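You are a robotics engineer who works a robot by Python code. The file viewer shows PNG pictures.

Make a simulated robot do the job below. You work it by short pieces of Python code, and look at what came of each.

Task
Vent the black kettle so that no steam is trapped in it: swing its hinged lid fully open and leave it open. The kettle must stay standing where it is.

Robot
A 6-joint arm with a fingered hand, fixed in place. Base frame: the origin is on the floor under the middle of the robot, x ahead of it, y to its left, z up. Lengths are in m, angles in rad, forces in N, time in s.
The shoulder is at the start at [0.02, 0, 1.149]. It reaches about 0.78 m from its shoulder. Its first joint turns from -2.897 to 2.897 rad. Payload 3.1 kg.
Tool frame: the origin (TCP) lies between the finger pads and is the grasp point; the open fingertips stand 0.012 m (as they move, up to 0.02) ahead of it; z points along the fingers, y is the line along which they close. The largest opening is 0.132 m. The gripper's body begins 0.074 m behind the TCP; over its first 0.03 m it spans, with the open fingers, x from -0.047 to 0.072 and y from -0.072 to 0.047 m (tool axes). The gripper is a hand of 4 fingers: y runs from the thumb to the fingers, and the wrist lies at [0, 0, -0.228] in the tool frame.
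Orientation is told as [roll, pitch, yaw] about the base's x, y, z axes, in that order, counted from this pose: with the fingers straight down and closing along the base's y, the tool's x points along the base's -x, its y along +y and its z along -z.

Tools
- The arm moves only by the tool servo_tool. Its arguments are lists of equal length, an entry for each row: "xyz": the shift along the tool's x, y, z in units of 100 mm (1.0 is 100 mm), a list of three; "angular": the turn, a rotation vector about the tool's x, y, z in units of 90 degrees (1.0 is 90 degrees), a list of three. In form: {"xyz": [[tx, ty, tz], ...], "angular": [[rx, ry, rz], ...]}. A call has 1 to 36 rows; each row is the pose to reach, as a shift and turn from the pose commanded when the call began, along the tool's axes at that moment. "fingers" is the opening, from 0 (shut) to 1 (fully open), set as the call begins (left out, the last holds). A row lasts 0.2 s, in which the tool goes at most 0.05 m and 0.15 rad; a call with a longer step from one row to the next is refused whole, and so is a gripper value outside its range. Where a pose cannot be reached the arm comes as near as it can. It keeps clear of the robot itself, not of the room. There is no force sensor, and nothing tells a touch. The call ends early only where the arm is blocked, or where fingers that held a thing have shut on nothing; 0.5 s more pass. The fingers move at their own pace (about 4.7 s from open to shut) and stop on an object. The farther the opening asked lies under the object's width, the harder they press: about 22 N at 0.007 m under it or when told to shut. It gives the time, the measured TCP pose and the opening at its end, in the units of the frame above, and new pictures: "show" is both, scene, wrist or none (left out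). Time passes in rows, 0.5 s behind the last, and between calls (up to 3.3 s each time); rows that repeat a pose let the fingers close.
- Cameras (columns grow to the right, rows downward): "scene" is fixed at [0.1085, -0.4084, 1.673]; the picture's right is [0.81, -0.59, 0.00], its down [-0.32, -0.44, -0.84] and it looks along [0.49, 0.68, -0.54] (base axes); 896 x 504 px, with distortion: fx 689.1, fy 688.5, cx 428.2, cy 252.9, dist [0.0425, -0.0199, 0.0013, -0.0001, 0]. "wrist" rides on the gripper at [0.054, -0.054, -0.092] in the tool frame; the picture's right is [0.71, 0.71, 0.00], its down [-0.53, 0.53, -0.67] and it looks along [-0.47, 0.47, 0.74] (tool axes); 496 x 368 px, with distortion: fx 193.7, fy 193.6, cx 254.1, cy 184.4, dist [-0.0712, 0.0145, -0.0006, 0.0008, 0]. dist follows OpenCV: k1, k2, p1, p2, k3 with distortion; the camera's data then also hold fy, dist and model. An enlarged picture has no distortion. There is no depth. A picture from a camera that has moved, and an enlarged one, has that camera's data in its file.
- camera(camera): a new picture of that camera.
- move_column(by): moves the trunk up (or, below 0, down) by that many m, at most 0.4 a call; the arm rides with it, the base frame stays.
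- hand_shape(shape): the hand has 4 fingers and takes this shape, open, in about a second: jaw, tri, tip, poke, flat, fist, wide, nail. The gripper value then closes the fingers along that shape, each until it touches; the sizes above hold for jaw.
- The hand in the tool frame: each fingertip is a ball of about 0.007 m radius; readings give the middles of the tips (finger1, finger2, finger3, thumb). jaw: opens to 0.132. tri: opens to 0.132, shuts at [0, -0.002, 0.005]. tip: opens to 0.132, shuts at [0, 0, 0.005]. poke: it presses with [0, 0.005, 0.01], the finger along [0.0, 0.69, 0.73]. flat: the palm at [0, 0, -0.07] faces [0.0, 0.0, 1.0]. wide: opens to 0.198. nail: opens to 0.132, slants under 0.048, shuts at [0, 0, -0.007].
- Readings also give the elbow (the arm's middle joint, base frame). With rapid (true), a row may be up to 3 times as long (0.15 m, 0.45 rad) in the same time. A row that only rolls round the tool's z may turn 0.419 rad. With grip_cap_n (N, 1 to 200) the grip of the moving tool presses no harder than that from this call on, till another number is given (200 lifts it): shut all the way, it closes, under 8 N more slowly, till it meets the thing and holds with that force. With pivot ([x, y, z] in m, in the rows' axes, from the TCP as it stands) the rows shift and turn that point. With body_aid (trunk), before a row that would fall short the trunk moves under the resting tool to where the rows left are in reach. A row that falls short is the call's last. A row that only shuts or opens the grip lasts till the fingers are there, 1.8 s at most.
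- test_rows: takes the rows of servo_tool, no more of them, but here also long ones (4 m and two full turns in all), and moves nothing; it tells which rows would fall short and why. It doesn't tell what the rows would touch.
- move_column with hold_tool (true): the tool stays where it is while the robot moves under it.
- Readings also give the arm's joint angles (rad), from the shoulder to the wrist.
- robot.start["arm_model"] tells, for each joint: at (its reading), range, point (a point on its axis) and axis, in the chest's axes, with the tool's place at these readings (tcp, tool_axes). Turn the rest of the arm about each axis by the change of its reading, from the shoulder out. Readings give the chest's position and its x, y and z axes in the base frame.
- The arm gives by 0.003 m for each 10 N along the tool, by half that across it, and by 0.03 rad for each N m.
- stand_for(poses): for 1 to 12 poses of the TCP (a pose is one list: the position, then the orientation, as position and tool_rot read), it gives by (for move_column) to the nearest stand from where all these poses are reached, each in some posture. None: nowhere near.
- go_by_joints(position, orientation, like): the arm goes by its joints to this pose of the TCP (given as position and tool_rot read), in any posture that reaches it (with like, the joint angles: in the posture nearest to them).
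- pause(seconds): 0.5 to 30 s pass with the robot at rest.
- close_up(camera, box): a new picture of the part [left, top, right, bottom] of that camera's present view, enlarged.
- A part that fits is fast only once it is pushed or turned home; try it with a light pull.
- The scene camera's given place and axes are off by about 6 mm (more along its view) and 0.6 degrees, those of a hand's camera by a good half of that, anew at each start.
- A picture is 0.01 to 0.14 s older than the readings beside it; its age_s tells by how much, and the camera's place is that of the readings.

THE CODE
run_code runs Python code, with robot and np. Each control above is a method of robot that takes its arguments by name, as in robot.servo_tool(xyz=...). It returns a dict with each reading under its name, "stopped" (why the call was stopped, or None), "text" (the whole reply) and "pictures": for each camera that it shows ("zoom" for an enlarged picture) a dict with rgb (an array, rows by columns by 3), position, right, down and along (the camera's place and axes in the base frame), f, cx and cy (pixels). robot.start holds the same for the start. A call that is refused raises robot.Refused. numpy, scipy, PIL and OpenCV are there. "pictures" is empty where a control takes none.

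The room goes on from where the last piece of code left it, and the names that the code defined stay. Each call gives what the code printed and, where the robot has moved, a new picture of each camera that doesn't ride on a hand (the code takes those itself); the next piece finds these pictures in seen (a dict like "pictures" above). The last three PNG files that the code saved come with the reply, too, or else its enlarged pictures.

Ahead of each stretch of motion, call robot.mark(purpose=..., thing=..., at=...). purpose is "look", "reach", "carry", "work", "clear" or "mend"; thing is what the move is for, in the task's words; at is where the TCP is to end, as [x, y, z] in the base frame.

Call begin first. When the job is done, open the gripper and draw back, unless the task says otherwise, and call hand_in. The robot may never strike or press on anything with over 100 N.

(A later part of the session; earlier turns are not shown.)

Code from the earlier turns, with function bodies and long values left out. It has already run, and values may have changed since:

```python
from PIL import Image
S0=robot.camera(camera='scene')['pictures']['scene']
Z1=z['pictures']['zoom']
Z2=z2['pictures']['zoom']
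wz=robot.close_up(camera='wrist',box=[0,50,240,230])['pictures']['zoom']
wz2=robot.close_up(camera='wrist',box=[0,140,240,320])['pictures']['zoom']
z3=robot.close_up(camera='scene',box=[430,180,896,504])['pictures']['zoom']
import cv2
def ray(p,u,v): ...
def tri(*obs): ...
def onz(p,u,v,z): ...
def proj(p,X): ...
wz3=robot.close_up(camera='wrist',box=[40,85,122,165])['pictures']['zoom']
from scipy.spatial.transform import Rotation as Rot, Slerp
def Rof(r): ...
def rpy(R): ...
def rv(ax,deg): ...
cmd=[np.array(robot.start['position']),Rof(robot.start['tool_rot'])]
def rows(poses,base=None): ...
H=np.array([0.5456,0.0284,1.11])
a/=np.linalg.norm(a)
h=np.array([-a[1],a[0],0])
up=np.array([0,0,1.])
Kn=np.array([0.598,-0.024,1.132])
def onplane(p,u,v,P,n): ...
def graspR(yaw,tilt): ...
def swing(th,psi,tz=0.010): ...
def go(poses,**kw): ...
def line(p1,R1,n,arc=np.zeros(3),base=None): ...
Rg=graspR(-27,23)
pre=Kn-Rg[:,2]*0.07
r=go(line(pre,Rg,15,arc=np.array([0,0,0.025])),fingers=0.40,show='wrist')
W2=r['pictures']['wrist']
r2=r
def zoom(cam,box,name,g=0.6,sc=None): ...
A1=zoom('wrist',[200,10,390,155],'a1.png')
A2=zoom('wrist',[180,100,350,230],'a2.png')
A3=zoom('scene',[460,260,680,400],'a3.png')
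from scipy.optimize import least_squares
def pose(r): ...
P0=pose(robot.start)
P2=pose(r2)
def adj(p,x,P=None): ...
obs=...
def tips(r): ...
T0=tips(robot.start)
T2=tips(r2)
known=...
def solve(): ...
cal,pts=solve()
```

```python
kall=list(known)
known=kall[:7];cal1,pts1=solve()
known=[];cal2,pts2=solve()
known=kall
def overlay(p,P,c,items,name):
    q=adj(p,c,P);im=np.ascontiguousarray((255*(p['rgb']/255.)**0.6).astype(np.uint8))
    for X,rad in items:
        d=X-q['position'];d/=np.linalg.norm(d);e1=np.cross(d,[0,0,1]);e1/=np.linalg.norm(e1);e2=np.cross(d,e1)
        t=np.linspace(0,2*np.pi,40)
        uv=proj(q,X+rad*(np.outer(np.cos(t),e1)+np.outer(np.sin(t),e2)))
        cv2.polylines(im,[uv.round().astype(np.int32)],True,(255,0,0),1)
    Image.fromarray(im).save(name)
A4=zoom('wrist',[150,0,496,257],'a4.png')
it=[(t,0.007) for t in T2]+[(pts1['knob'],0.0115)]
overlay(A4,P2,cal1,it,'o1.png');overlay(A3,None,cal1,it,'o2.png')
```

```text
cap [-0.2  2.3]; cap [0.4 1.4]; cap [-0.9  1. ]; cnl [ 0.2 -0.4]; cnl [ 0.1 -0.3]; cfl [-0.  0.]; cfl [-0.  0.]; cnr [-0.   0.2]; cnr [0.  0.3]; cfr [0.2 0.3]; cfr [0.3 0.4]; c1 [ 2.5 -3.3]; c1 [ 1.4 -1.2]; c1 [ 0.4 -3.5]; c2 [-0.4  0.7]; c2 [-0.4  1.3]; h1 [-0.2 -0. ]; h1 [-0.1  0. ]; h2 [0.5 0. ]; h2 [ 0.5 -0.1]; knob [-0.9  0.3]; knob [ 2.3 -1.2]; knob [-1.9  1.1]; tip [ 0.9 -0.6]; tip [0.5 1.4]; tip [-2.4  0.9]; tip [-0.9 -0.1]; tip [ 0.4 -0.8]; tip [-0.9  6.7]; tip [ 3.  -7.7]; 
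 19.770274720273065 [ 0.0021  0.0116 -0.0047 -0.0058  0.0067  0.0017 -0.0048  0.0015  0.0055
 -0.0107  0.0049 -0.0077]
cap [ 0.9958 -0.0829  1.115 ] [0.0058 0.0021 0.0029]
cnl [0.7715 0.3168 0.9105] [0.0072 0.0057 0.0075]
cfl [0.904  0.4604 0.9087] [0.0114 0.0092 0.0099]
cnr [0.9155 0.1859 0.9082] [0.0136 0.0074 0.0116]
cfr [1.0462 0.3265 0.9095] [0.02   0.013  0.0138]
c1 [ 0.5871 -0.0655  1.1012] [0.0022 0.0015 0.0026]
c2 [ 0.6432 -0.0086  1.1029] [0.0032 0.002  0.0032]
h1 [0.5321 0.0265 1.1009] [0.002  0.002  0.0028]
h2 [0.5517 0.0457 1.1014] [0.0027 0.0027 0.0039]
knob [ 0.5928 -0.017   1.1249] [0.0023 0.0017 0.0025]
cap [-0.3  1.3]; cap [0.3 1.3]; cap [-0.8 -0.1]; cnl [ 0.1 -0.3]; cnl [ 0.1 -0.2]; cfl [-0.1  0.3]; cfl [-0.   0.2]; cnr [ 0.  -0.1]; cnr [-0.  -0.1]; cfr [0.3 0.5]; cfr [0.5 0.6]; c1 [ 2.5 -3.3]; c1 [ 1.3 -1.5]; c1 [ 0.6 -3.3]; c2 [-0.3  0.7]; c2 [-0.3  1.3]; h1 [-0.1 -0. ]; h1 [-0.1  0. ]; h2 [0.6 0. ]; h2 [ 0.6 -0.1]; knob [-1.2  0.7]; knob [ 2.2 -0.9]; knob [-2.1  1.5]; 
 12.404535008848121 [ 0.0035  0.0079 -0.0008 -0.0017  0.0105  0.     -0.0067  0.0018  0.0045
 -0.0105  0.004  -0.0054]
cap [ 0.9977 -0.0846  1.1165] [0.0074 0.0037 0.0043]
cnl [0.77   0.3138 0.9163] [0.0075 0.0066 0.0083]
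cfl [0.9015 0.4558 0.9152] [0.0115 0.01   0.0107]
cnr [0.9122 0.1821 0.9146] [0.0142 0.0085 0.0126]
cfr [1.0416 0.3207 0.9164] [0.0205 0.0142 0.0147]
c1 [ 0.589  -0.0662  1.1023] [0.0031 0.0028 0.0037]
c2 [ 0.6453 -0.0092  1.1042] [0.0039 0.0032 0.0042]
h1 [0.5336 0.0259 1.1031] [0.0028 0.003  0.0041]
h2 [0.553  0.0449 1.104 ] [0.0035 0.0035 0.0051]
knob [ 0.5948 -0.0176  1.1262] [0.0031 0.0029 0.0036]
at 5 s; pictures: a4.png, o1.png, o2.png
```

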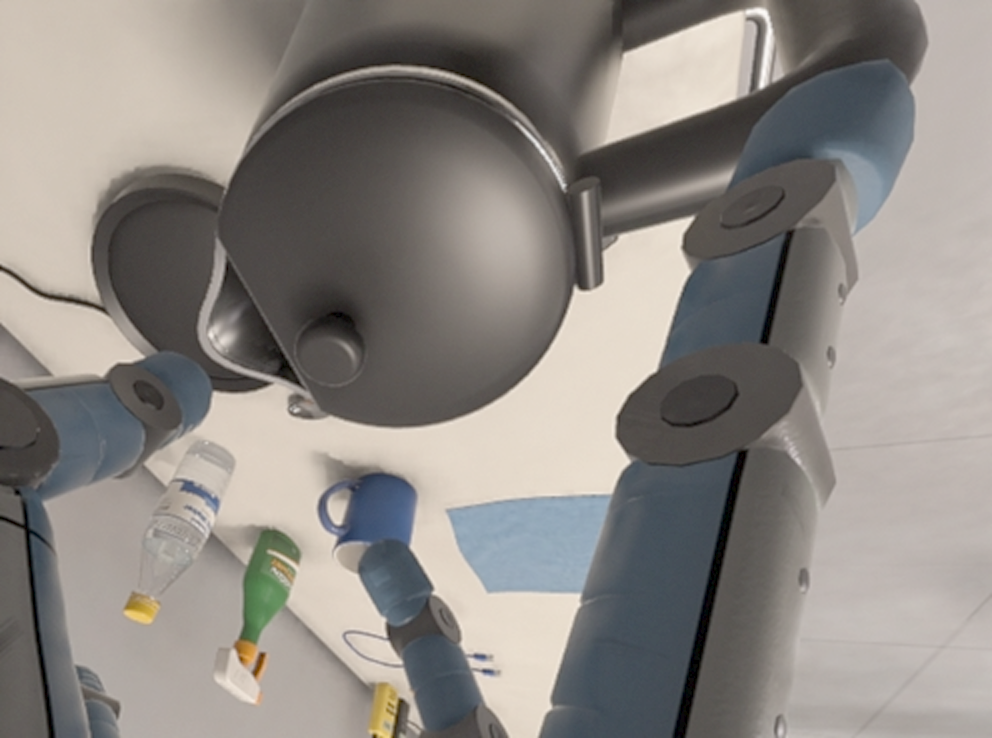

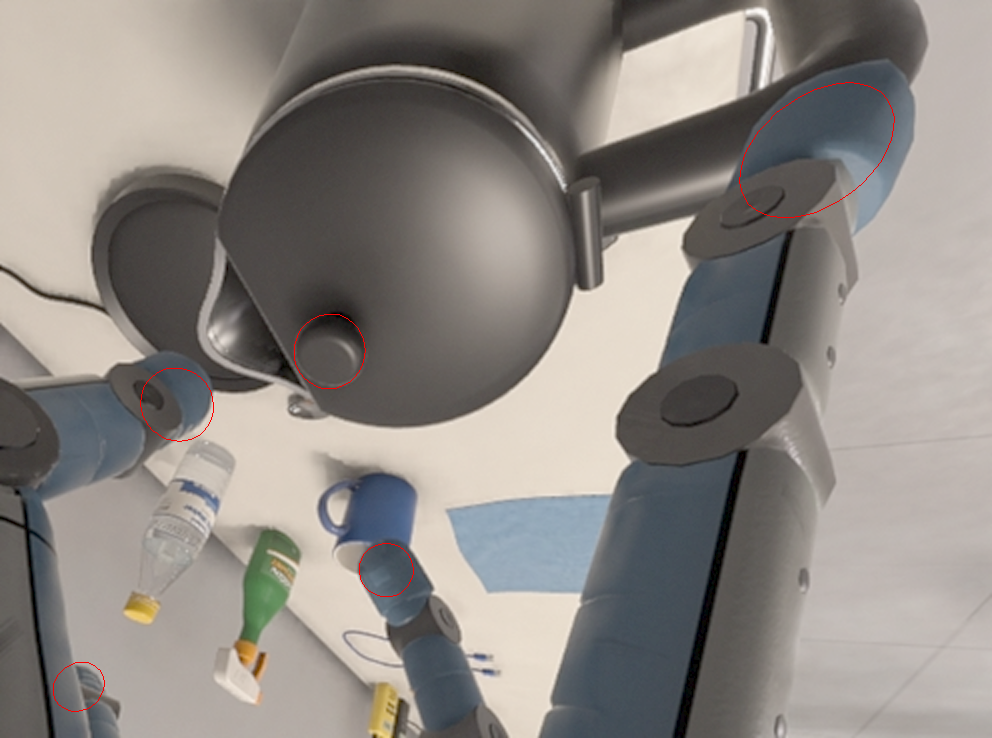

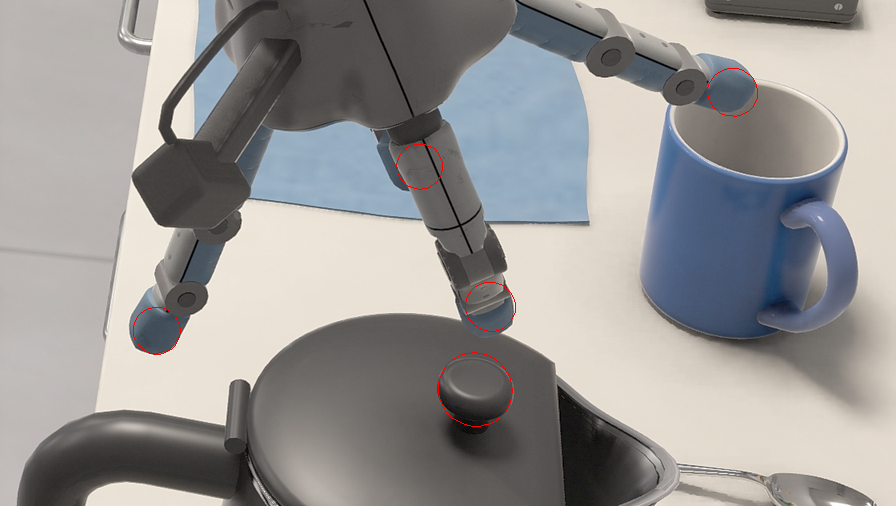

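```python
Kn=np.array([0.5940,-0.0168,1.1252]);H=np.array([0.5433,0.0365,1.1015])
g=Kn-Rg[:,2]*0.005+[0,0,-0.0005]
robot.mark(purpose='reach',thing="the black kettle's lid knob",at=g.tolist())
r3=go(line(g,Rg,8),fingers=0.31,show='wrist');W3=r3['pictures']['wrist']
P3=pose(r3);T3=tips(r3)
B1=zoom('wrist',[170,100,350,234],'b1.png')
B2=zoom('scene',[480,320,660,430],'b2.png')
B3=zoom('wrist',[160,10,460,250],'b3.png')
print(T3, (T3[1]+T3[3])/2)
print(proj(adj(B1,cal,P3),[Kn,T3[1],T3[3],(T3[1]+T3[3])/2]),proj(adj(B2,cal),[Kn,*T3]))
```

```text
time_s: 7.1
position: [0.5913, -0.0192, 1.1316]
tool_rot: [-0.001, -0.397, -0.467]
finger_gap: 0.0408
shape: tip
fingertips: [[0.0918, -0.0006, -0.0065], [0.0003, 0.0268, 0.005], [-0.096, -0.0002, -0.0088], [0.0003, -0.0271, 0.0051]]
joint angles: [-0.044, 0.803, 0.0, 0.792, -0.206, 1.201, -1.018]
elbow: [0.2399, 0.0109, 1.3145]
joints allow a turn about the tool's z of: [4.014, -1.92]
trunk travel left (down, up): [-0.274, 0.112]
chest position: [0.0016, 0.0002, 1.1472]
chest axes: [[1.0, 0.0, -0.0015], [0.0, 1.0, -0.0008], [0.0015, 0.0008, 1.0]]
cmd [ 0.5923 -0.0159  1.1293] [ 0.    -0.401 -0.471] None
[[ 0.51319337  0.0195165   1.10210023]
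 [ 0.60485183  0.00397538  1.12684817]
 [ 0.66722933 -0.05769751  1.17683449]
 [ 0.58060141 -0.04416126  1.12680565]] [ 0.59272662 -0.02009294  1.12682691]
[[487.81020457 382.87798209]
 [615.63288073 502.84230481]
 [263.36712907 219.31654753]
 [459.60605145 377.26204411]] [[483.50332271 219.79009895]
 [136.6957178  337.93505006]
 [454.81689517 152.68206626]
 [844.01588184  34.2833262 ]
 [527.94010291 300.15571434]]
at 7 s; pictures: scene, b1.png, b2.png, b3.png
```

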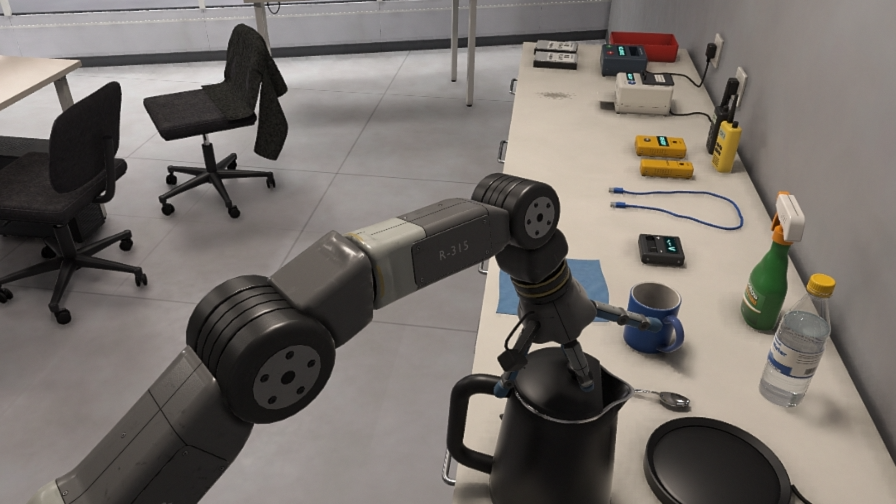

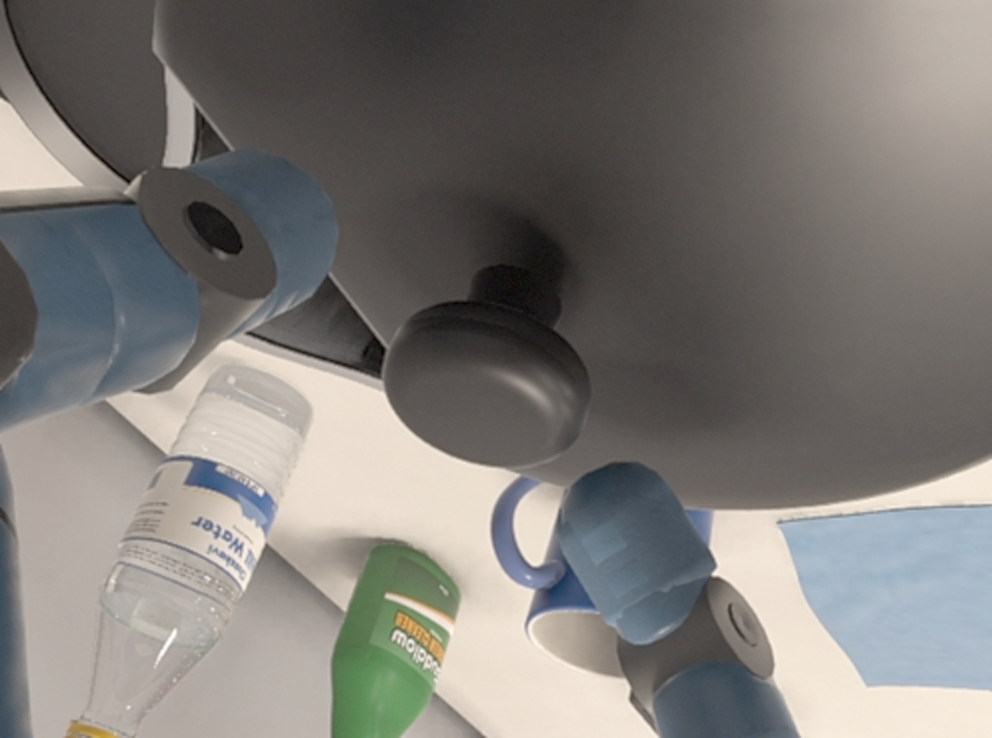

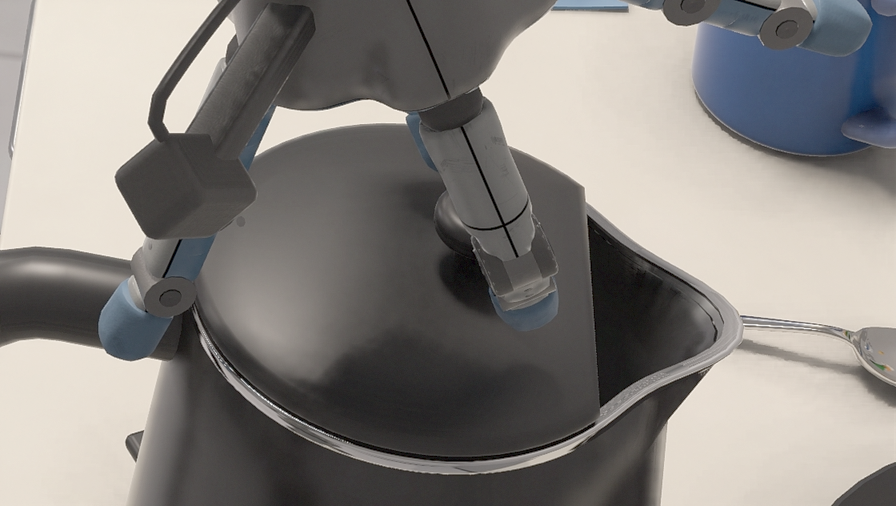

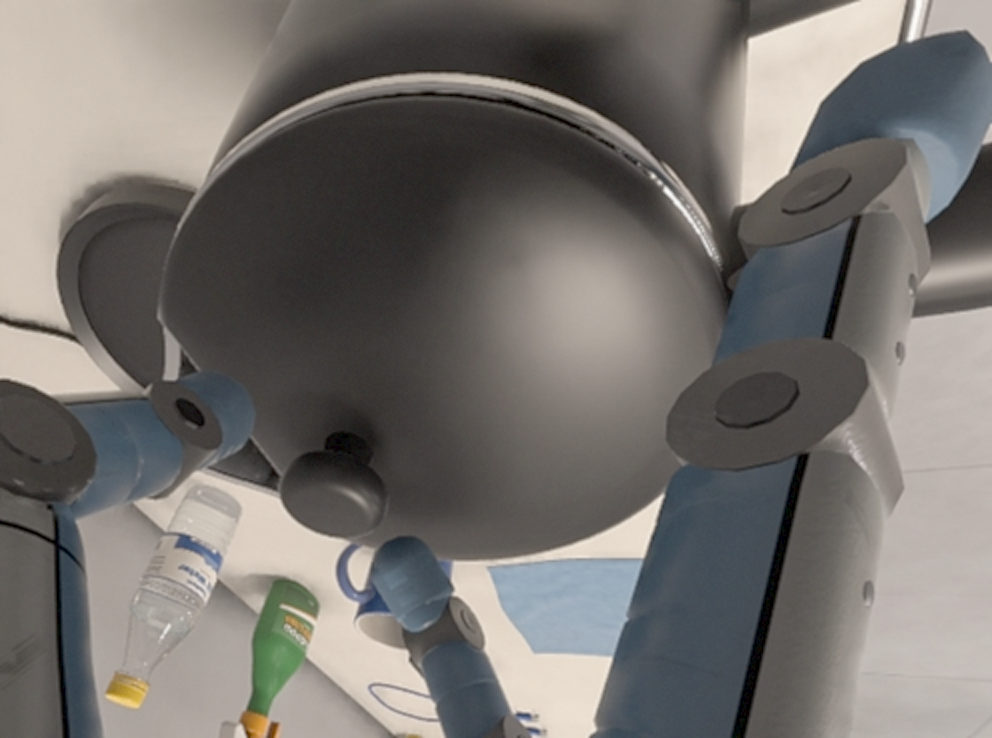

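```python
d=Kn+[0,0,-0.001]-(T3[1]+T3[3])/2
tgt=cmd[0]+d
robot.mark(purpose='reach',thing="the black kettle's lid knob",at=(P3[0]+d).tolist())
r4=go([(tgt,Rg)]*4,fingers=0.0,grip_cap_n=8,show='wrist')
P4=pose(r4);T4=tips(r4)
C1=zoom('wrist',[170,100,350,234],'b1.png')
C2=zoom('scene',[480,320,660,430],'b2.png')
print(T4, (T4[1]+T4[3])/2)
print(proj(adj(C1,cal,P4),[Kn,T4[1],T4[3],(T4[1]+T4[3])/2]))
```

```text
time_s: 8.4
position: [0.5918, -0.0133, 1.1272]
tool_rot: [-0.001, -0.397, -0.469]
finger_gap: 0.0188
shape: tip
fingertips: [[0.0918, -0.0006, -0.0065], [-0.0002, 0.0157, 0.0049], [-0.096, -0.0002, -0.0088], [-0.0009, -0.0162, 0.0046]]
joint angles: [-0.051, 0.808, 0.0, 0.792, -0.209, 1.197, -1.007]
elbow: [0.2427, 0.0127, 1.3122]
joints allow a turn about the tool's z of: [4.014, -1.92]
trunk travel left (down, up): [-0.274, 0.112]
chest position: [0.0014, 0.0003, 1.1472]
chest axes: [[1.0, 0.0, -0.0014], [0.0, 1.0, -0.0009], [0.0014, 0.0009, 1.0]]
cmd [ 0.5935 -0.0126  1.1267] [ 0.    -0.401 -0.471] None
[[ 5.13770956e-01  2.55726372e-02  1.09770023e+00]
 [ 6.00754062e-01 -2.42113519e-04  1.12274395e+00]
 [ 6.67652181e-01 -5.19492901e-02  1.17243449e+00]
 [ 5.86796958e-01 -2.89310768e-02  1.12332069e+00]] [ 0.59377551 -0.0145866   1.12303232]
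[[445.97279742 389.72996932]
 [566.09766872 454.11927239]
 [360.77862411 297.22391031]
 [470.25451261 380.88034461]]
at 8 s; pictures: scene, b1.png, b2.png
```

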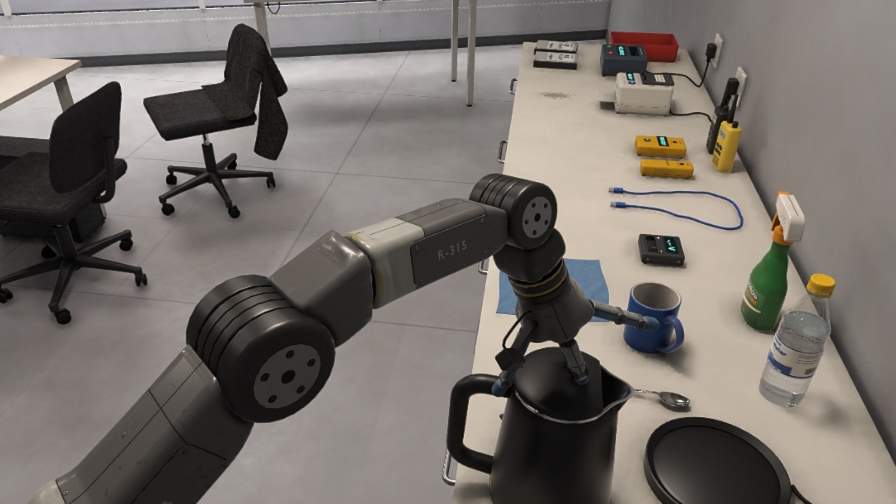

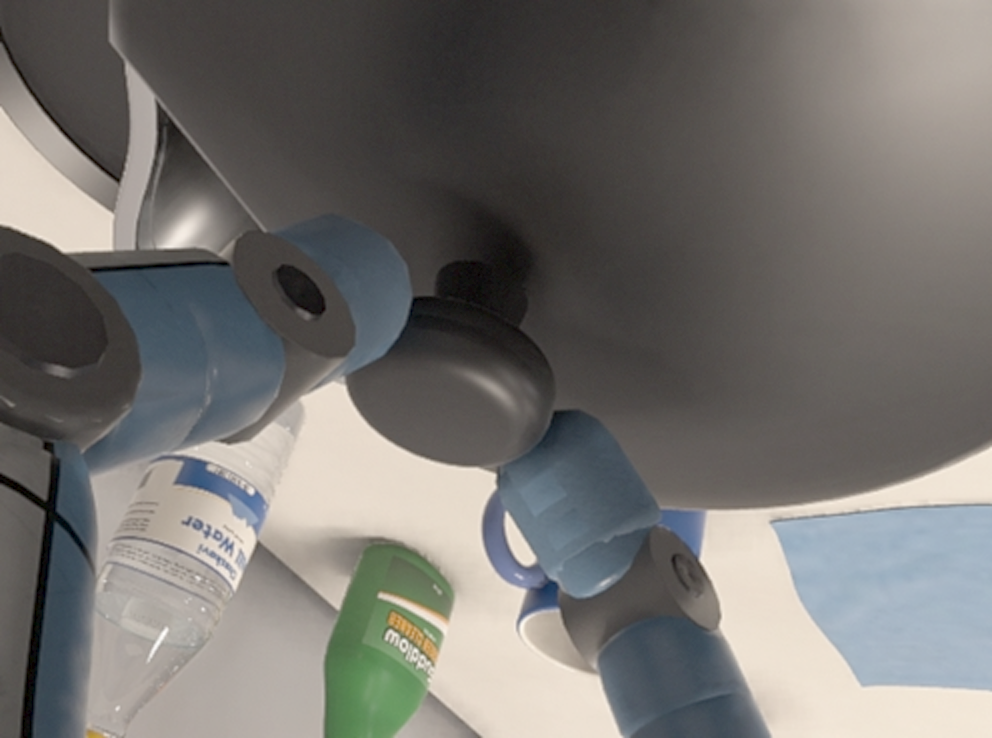

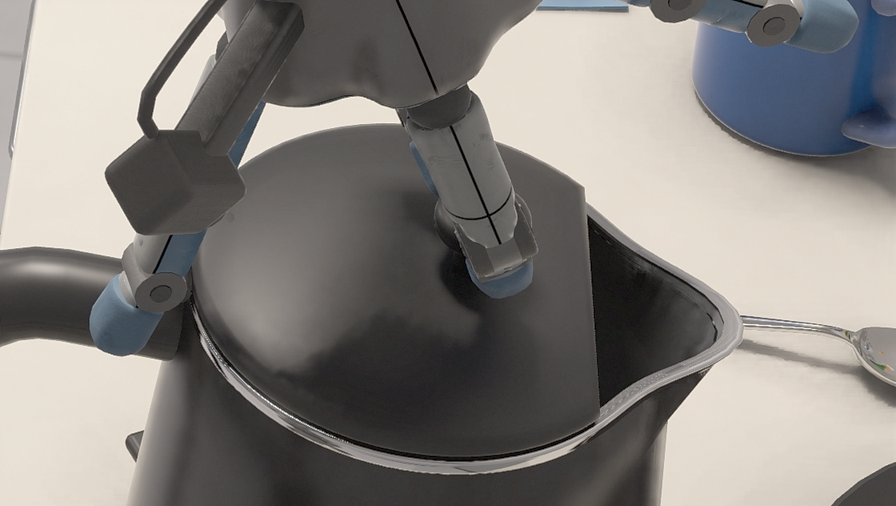

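```python
cmd[0]=P4[0].copy()
M=cmd[0]+Rg[:,2]*0.005
def swing(th,k=0.66,M=M):
    Rh=rv(a,-th);R=Rh@Rg@rv([0,1,0],k*th)
    return H+Rh@(M-H)-R[:,2]*0.005,R
hl=np.array([H+h*u+up*v for u,v in [(0,-0.0205),(0.026,-0.018),(0.045,-0.019),(0.056,-0.028),(0.064,-0.05),(0.064,-0.12)]])
hl=np.concatenate([np.linspace(hl[i],hl[i+1],10) for i in range(len(hl)-1)])
Cc=H-h*0.063
ok=True
for th in range(0,125,8):
    p,R=swing(th);f=p+R@[0.092,0,-0.0065]
    c1=np.linalg.norm(hl-f,axis=1).min()-0.012-0.008
    c2=np.hypot(np.linalg.norm((f-Cc)[:2])-0.062,max(0,f[2]-H[2]))-0.008
    print(th,round(c1,4),round(c2,4),p.round(3));ok&=min(c1,c2)>0.004
if ok:
    path=[swing(t) for t in [1.5,4.5,9,14,19,24,29,34,39,44,49,54,58,60]]
    robot.mark(purpose='work',thing="the black kettle's hinged lid",at=path[-1][0].tolist())
    r5=go(path,show='wrist');P5=pose(r5);T5=tips(r5)
    D1=zoom('wrist',[170,100,350,234],'b1.png')
    D2=zoom('scene',[430,320,670,504],'b2.png')
    D3=zoom('scene',[470,290,650,430],'b3.png')
```

```text
0 0.0117 0.0112 [ 0.592 -0.013  1.127]
8 0.0154 0.0136 [ 0.589 -0.01   1.137]
16 0.019 0.0181 [ 0.586 -0.007  1.146]
24 0.0222 0.024 [ 0.581 -0.002  1.154]
32 0.0251 0.0306 [0.576 0.003 1.161]
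40 0.0275 0.0374 [0.57  0.01  1.168]
48 0.0288 0.0444 [0.564 0.016 1.172]
56 0.0292 0.0514 [0.557 0.023 1.176]
64 0.0295 0.0583 [0.55  0.031 1.178]
72 0.03 0.065 [0.543 0.038 1.179]
80 0.0307 0.0717 [0.535 0.046 1.179]
88 0.0307 0.0782 [0.528 0.053 1.176]
96 0.0298 0.0845 [0.521 0.061 1.173]
104 0.0296 0.0904 [0.515 0.067 1.168]
112 0.0301 0.0955 [0.509 0.074 1.162]
120 0.0299 0.0995 [0.503 0.079 1.155]
time_s: 11.7
position: [0.5546, 0.0268, 1.1779]
tool_rot: [-0.361, -0.705, -0.394]
finger_gap: 0.019
shape: tip
fingertips: [[0.0875, 0.0007, -0.0007], [0.0, 0.0154, 0.0048], [-0.0827, 0.0003, -0.0001], [-0.0004, -0.015, 0.0059]]
joint angles: [-0.335, 0.628, 0.0, 1.1, -0.784, 1.237, -0.508]
elbow: [0.1978, 0.062, 1.3492]
joints allow a turn about the tool's z of: [3.491, -2.443]
trunk travel left (down, up): [-0.274, 0.112]
chest position: [0.0014, 0.0006, 1.1472]
chest axes: [[1.0, 0.0, -0.0014], [0.0, 1.0, -0.0011], [0.0014, 0.0011, 1.0]]
cmd [0.5535 0.027  1.1774] [-0.366 -0.701 -0.386] None
at 12 s; pictures: scene, b1.png, b2.png, b3.png
```

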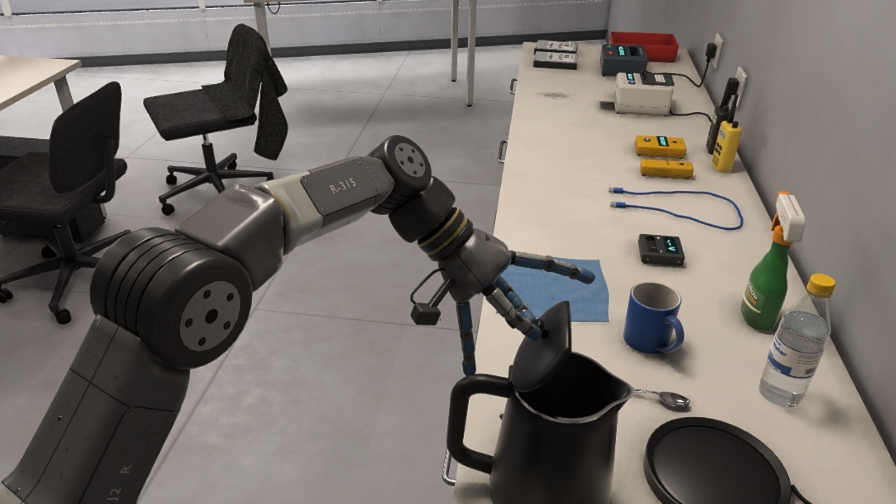

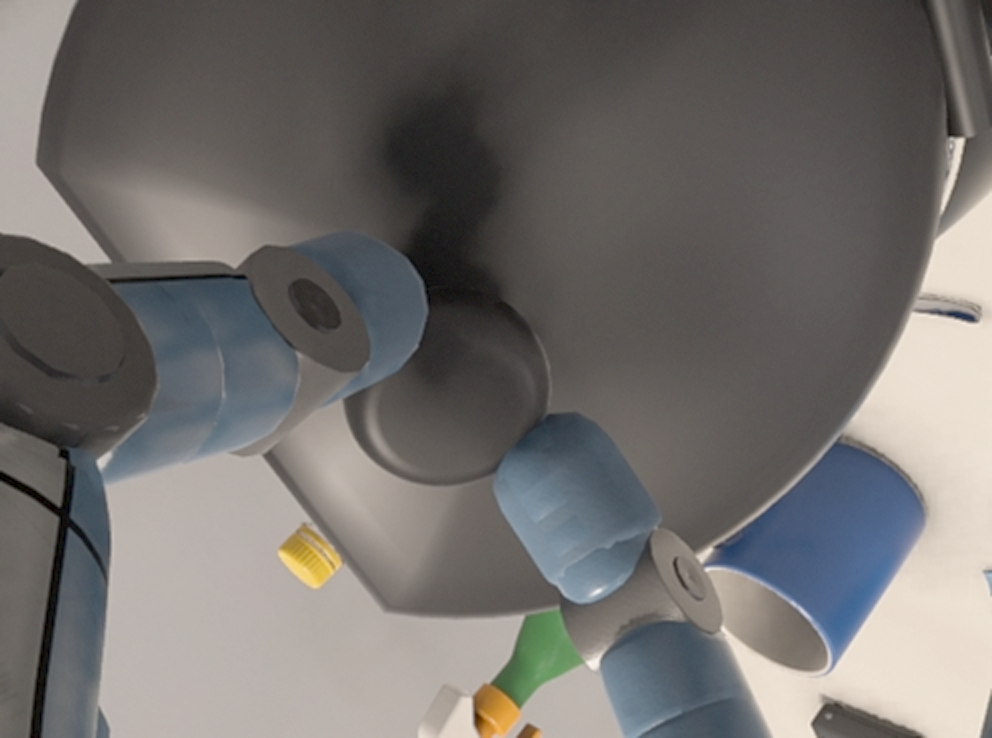

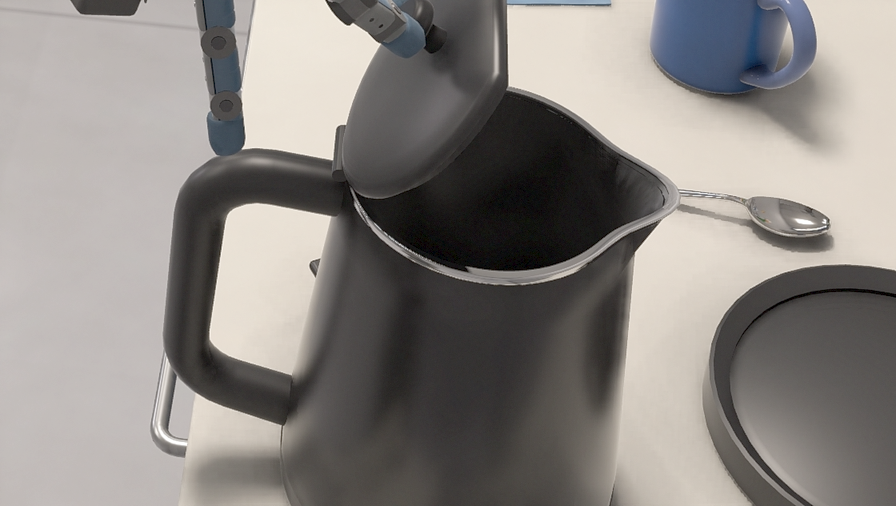

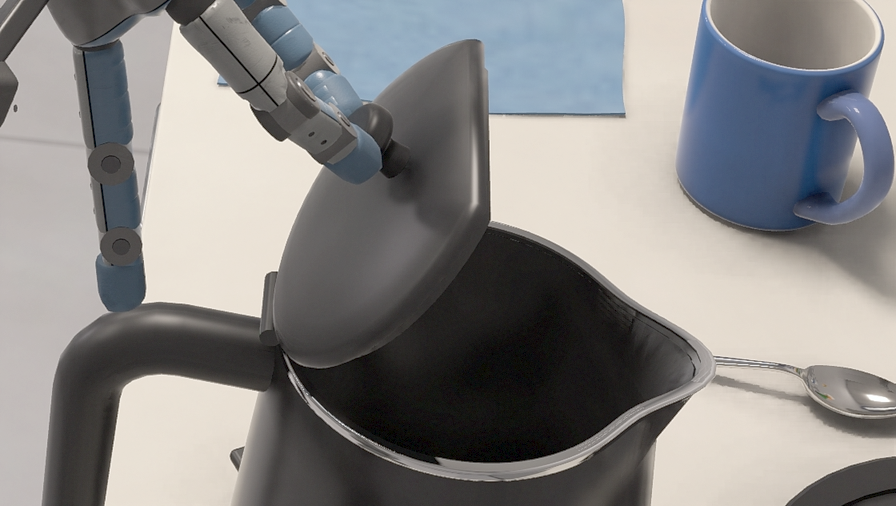

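```python
def gray(p): return cv2.cvtColor(p['rgb'],cv2.COLOR_RGB2GRAY).astype(np.float32)
def kshift(p):
    out={}
    for n,(l,t,rr,b) in dict(spout=(600,150,676,270),handle=(160,330,290,420),foot=(560,420,640,480),mug=(730,25,830,100)).items():
        m=22
        res=cv2.matchTemplate(gray(p)[t-m:b+m,l-m:rr+m],gray(Z1)[t:b,l:rr],cv2.TM_CCOEFF_NORMED)
        _,mx,_,loc=cv2.minMaxLoc(res);out[n]=(loc[0]-m,loc[1]-m,round(mx,2))
    return out
print(kshift(D2))
path=[swing(t) for t in [62,66,71,76,81,86,90,93,95]]
robot.mark(purpose='work',thing="the black kettle's hinged lid",at=path[-1][0].tolist())
r6=go(path,show='wrist');P6=pose(r6);T6=tips(r6)
E1=zoom('wrist',[170,100,350,234],'b1.png')
E2=zoom('scene',[430,320,670,504],'b2.png')
E3=zoom('scene',[430,280,610,420],'b3.png')
print(kshift(E2))
```

```text
{'spout': (0, 0, 0.99), 'handle': (0, 0, 1.0), 'foot': (0, 0, 1.0), 'mug': (0, 0, 1.0)}
time_s: 14.2
position: [0.5214, 0.0615, 1.1746]
tool_rot: [-0.531, -0.9, -0.392]
finger_gap: 0.0044
shape: tip
fingertips: [[0.0909, -0.0003, -0.0052], [0.0, 0.0087, 0.0046], [-0.0951, -0.0002, -0.0079], [0.0, -0.009, 0.0051]]
joint angles: [-0.506, 0.646, 0.0, 1.236, -1.033, 1.381, -0.131]
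elbow: [0.1889, 0.0915, 1.3481]
joints allow a turn about the tool's z of: [3.142, -2.793]
trunk travel left (down, up): [-0.274, 0.112]
chest position: [0.0024, 0.001, 1.148]
chest axes: [[1.0, 0.0, -0.0013], [0.0, 1.0, -0.0013], [0.0013, 0.0013, 1.0]]
stopped in row 9: the held thing left the tool; the commanded pose is now the measured one
cmd [0.5214 0.0615 1.1746] [-0.531 -0.9   -0.392] stopped in row 9: the held thing left the tool; the commanded pose is now the measured one
{'spout': (0, 0, 0.99), 'handle': (0, 0, 1.0), 'foot': (0, 0, 1.0), 'mug': (0, 0, 1.0)}
at 14 s; pictures: scene, b1.png, b2.png, b3.png
```

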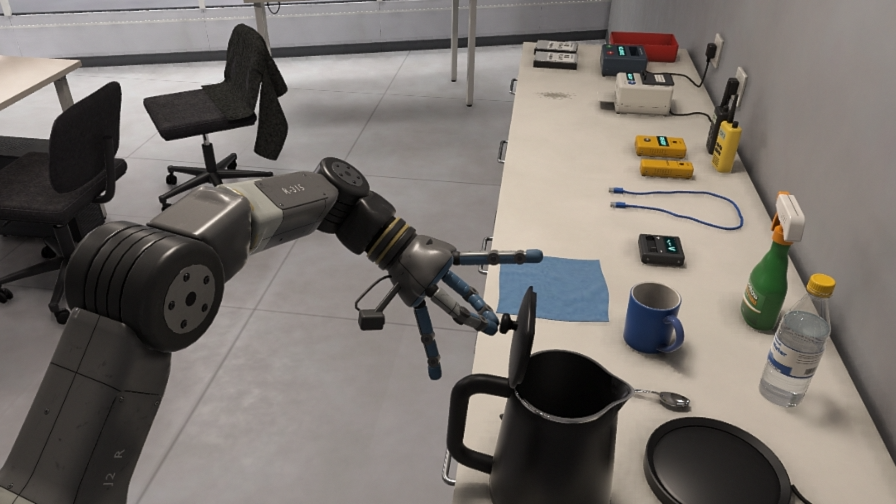

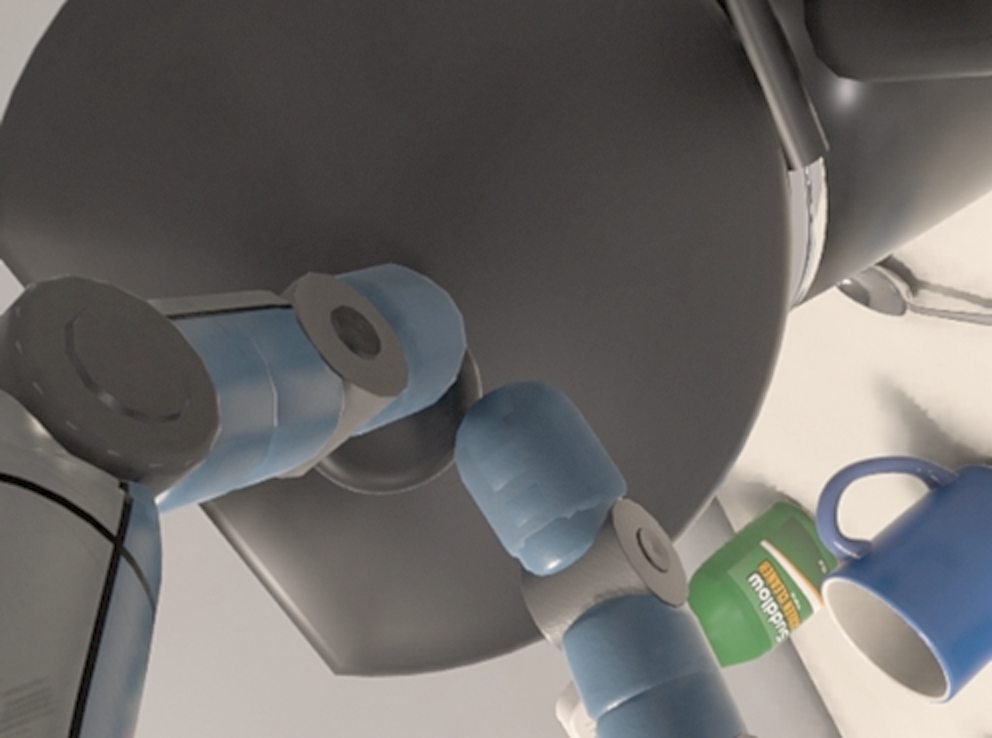

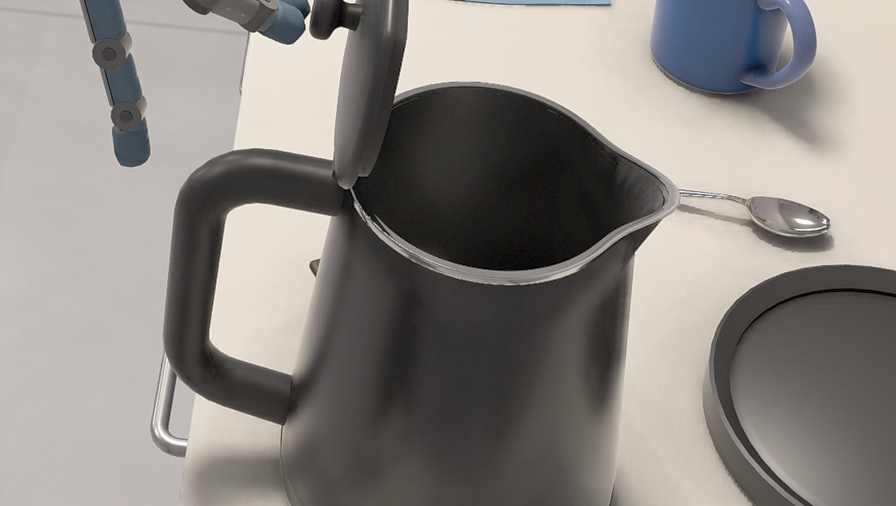

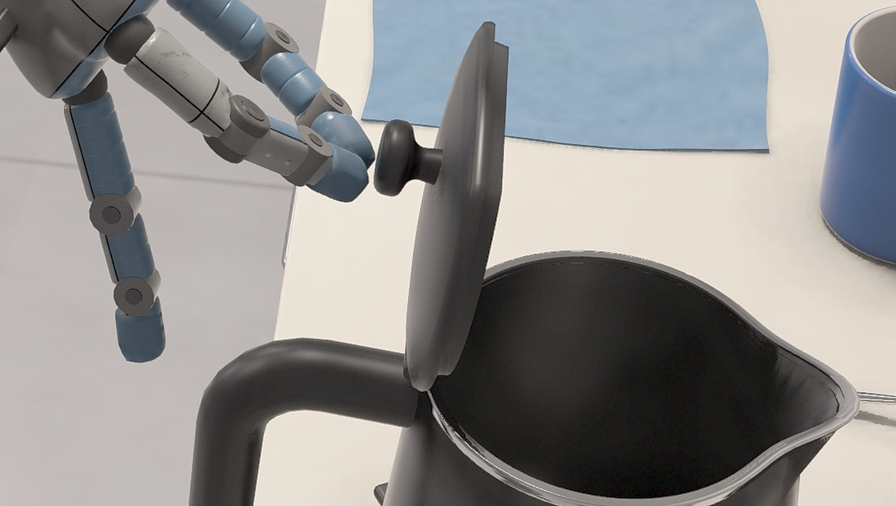

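```python
F3=zoom('scene',[430,280,610,420],'b3.png')
F1=zoom('wrist',[130,50,400,250],'b1.png')
F2=zoom('scene',[470,290,570,400],'b2.png')
def ang(X,X0):
    f=lambda v: np.degrees(np.arctan2((v-H)@up,-(v-H)@h))
    return f(X)-f(X0)
k=onplane(adj(F3,cal),394,158,Kn,a);print(k,ang(k,Kn),np.linalg.norm(k-H),np.linalg.norm(Kn-H))
k2=tri((adj(E3,cal),394,158),(adj(E1,cal,P6),387,402));print(k2,ang(k2[0],Kn))
print(T6)
```

```text
[0.5336217  0.04443839 1.17804583] 81.3761517759928 0.07756256729162786 0.07728563902821792
(array([0.5355, 0.0464, 1.1768]), [0.0007, 0.0007]) 81.58411201459482
[[0.4667329  0.08666856 1.1062773 ]
 [0.52943686 0.06377477 1.16939574]
 [0.57248879 0.04452243 1.25339186]
 [0.51733276 0.05198908 1.17469935]]
at 14 s; pictures: b3.png, b1.png, b2.png
```

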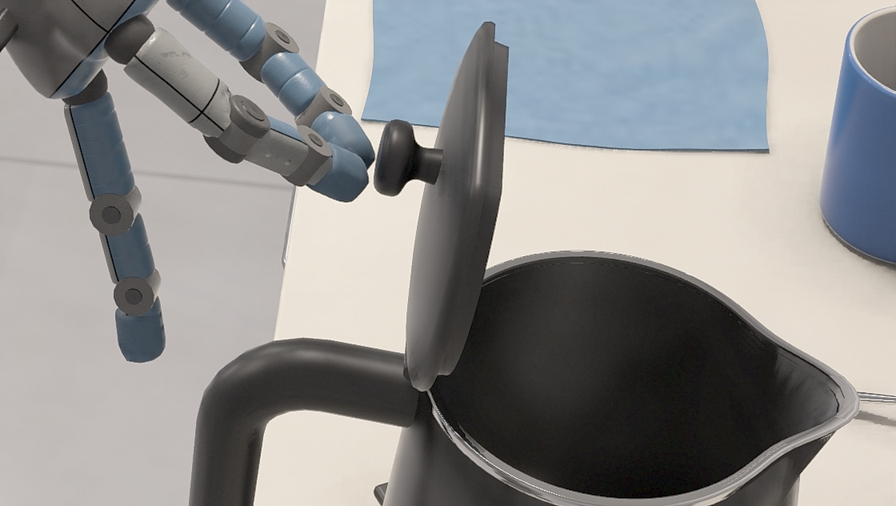

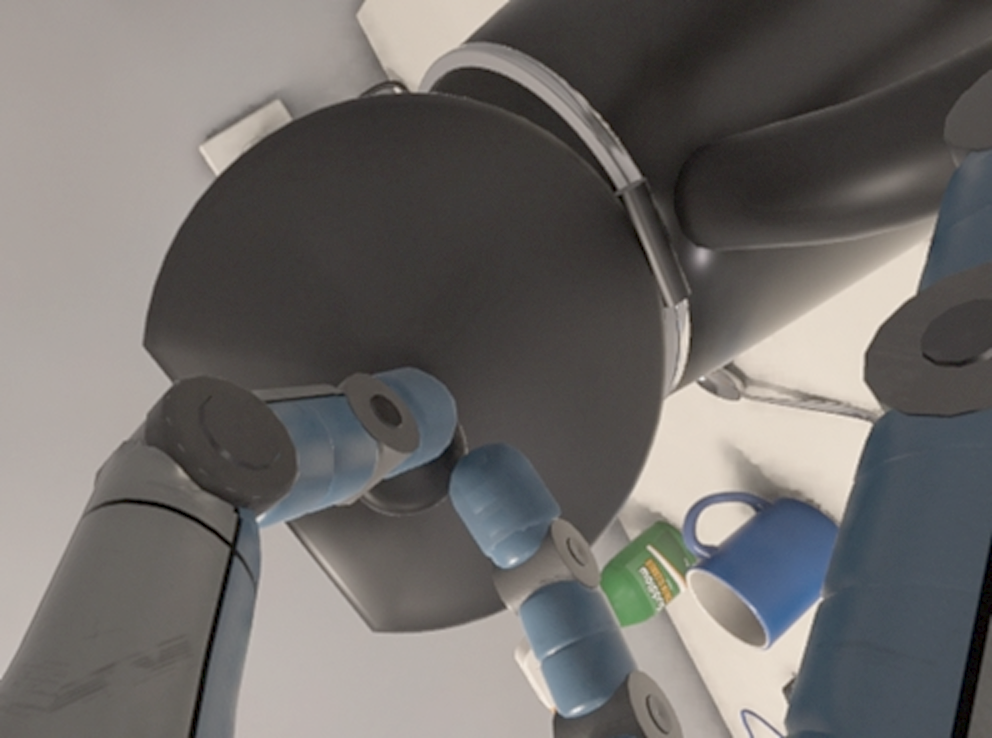

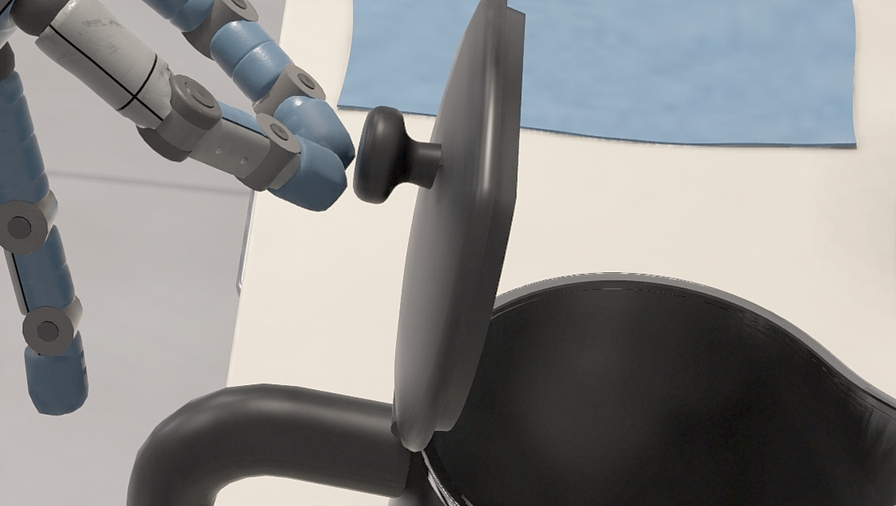

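```python
th0=81.5
Rh0=rv(a,-th0);n0=Rh0@up
Kc=(k+k2[0]+(H+Rh0@(Kn-H)))/3
print(Kc,H+Rh0@(Kn-H))
M2=Kc-0.0045*n0
R2=cmd[1].copy()
g2=M2-R2[:,2]*0.005
robot.mark(purpose='mend',thing="the black kettle's lid knob",at=g2.tolist())
p0=cmd[0].copy()
r7=go([(p0+(g2-p0)*s,R2) for s in [0.01,0.03,0.07,0.13,0.22,0.36,0.56,0.78,0.94,1.0]],fingers=0.29,show='wrist')
P7=pose(r7);T7=tips(r7)
G1=zoom('wrist',[170,100,350,234],'b1.png')
G2=zoom('scene',[470,290,570,400],'b2.png')
print(M2,(T7[1]+T7[3])/2)
print(proj(adj(G1,cal,P7),[Kc,T7[1],T7[3],(T7[1]+T7[3])/2]))
```

```text
[0.53421963 0.04512084 1.17753043] [0.53353718 0.04452412 1.17774546]
time_s: 16.9
position: [0.5349, 0.0414, 1.1792]
tool_rot: [-0.531, -0.9, -0.392]
finger_gap: 0.0384
shape: tip
fingertips: [[0.0926, -0.0004, -0.0063], [0.0, 0.0258, 0.0053], [-0.0959, 0.0008, -0.0094], [-0.0004, -0.0261, 0.0049]]
joint angles: [-0.461, 0.66, 0.0, 1.19, -1.037, 1.358, -0.18]
elbow: [0.1932, 0.0854, 1.3475]
joints allow a turn about the tool's z of: [3.142, -2.793]
trunk travel left (down, up): [-0.274, 0.112]
chest position: [0.0023, 0.001, 1.148]
chest axes: [[1.0, 0.0, -0.0012], [0.0, 1.0, -0.0013], [0.0012, 0.0013, 1.0]]
cmd [0.5352 0.0456 1.1795] [-0.531 -0.9   -0.392] None
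[0.53734432 0.04195163 1.17686529] [0.53710739 0.03755292 1.17667021]
[[488.39288618 412.00817916]
 [601.73026235 489.10640208]
 [266.41087058 226.36810214]
 [452.35263251 372.06209902]]
at 17 s; pictures: scene, b1.png, b2.png
```

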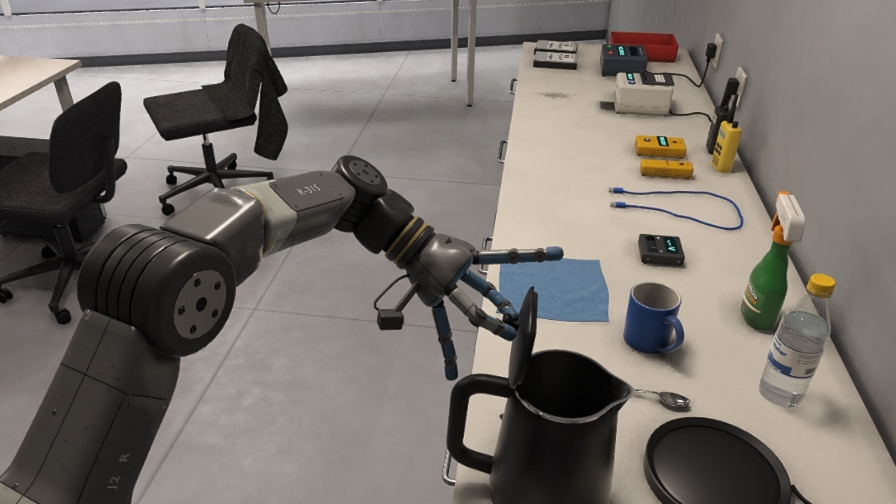

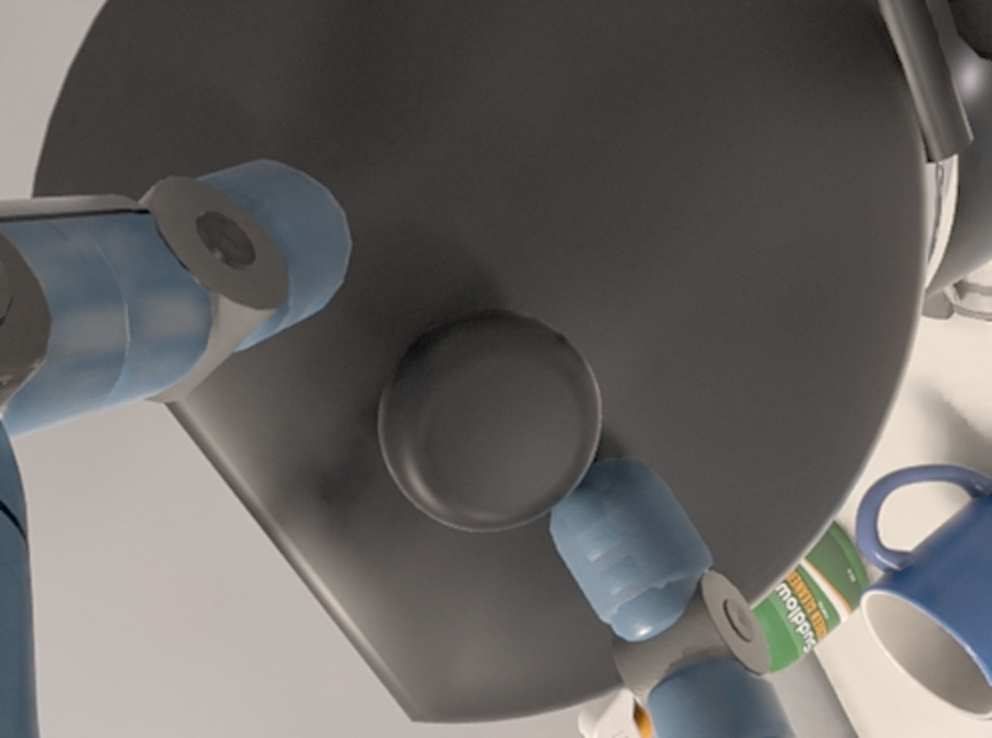

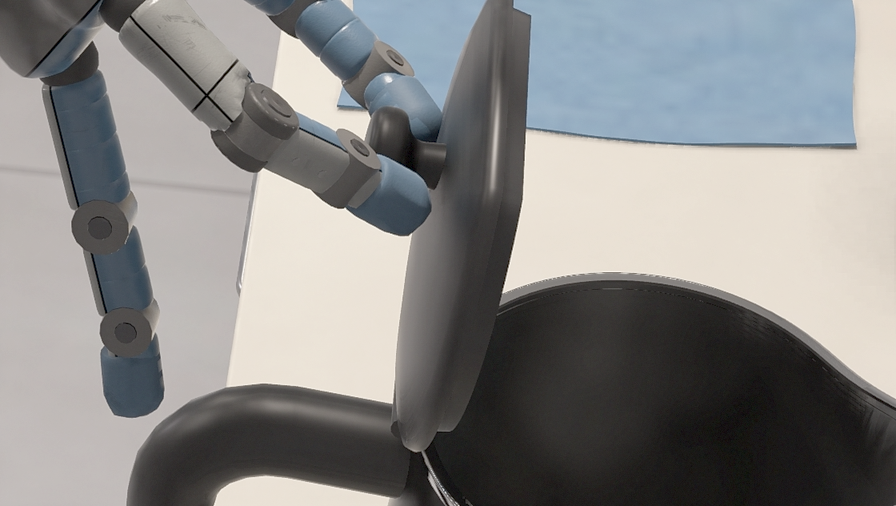

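```python
tgt=cmd[0]+np.array([0.0005,0.001,0])
robot.mark(purpose='mend',thing="the black kettle's lid knob",at=tgt.tolist())
r8=go([(tgt,R2)]*4,fingers=0.0,grip_cap_n=8,show='wrist')
P8=pose(r8);T8=tips(r8)
I1=zoom('wrist',[170,100,350,234],'b1.png')
I2=zoom('scene',[470,290,570,400],'b2.png')
I3=zoom('scene',[430,320,670,504],'b3.png');print(kshift(I3))
print(M2,(T8[1]+T8[3])/2)
print(proj(adj(I1,cal,P8),[Kc,T8[1],T8[3],(T8[1]+T8[3])/2]))
```

```text
time_s: 18.3
position: [0.5368, 0.0436, 1.1774]
tool_rot: [-0.531, -0.9, -0.392]
finger_gap: 0.0172
shape: tip
fingertips: [[0.093, -0.0009, -0.0059], [0.0004, 0.0139, 0.0039], [-0.0953, 0.0007, -0.008], [0.0001, -0.0136, 0.0048]]
joint angles: [-0.463, 0.665, 0.0, 1.185, -1.037, 1.36, -0.18]
elbow: [0.1949, 0.0899, 1.3442]
joints allow a turn about the tool's z of: [3.142, -2.793]
trunk travel left (down, up): [-0.274, 0.112]
chest position: [0.0025, 0.0008, 1.148]
chest axes: [[1.0, 0.0, -0.0014], [0.0, 1.0, -0.0011], [0.0014, 0.0011, 1.0]]
cmd [0.5357 0.0466 1.1795] [-0.531 -0.9   -0.392] None
{'spout': (0, 0, 0.99), 'handle': (0, 0, 1.0), 'foot': (0, 0, 1.0), 'mug': (0, 0, 1.0)}
[0.53734432 0.04195163 1.17686529] [0.53863462 0.04059791 1.17482529]
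[[474.87923778 395.07119573]
 [551.82894125 437.68519565]
 [379.73957254 296.75331954]
 [470.36820246 370.97326084]]
at 18 s; pictures: scene, b1.png, b2.png, b3.png
```

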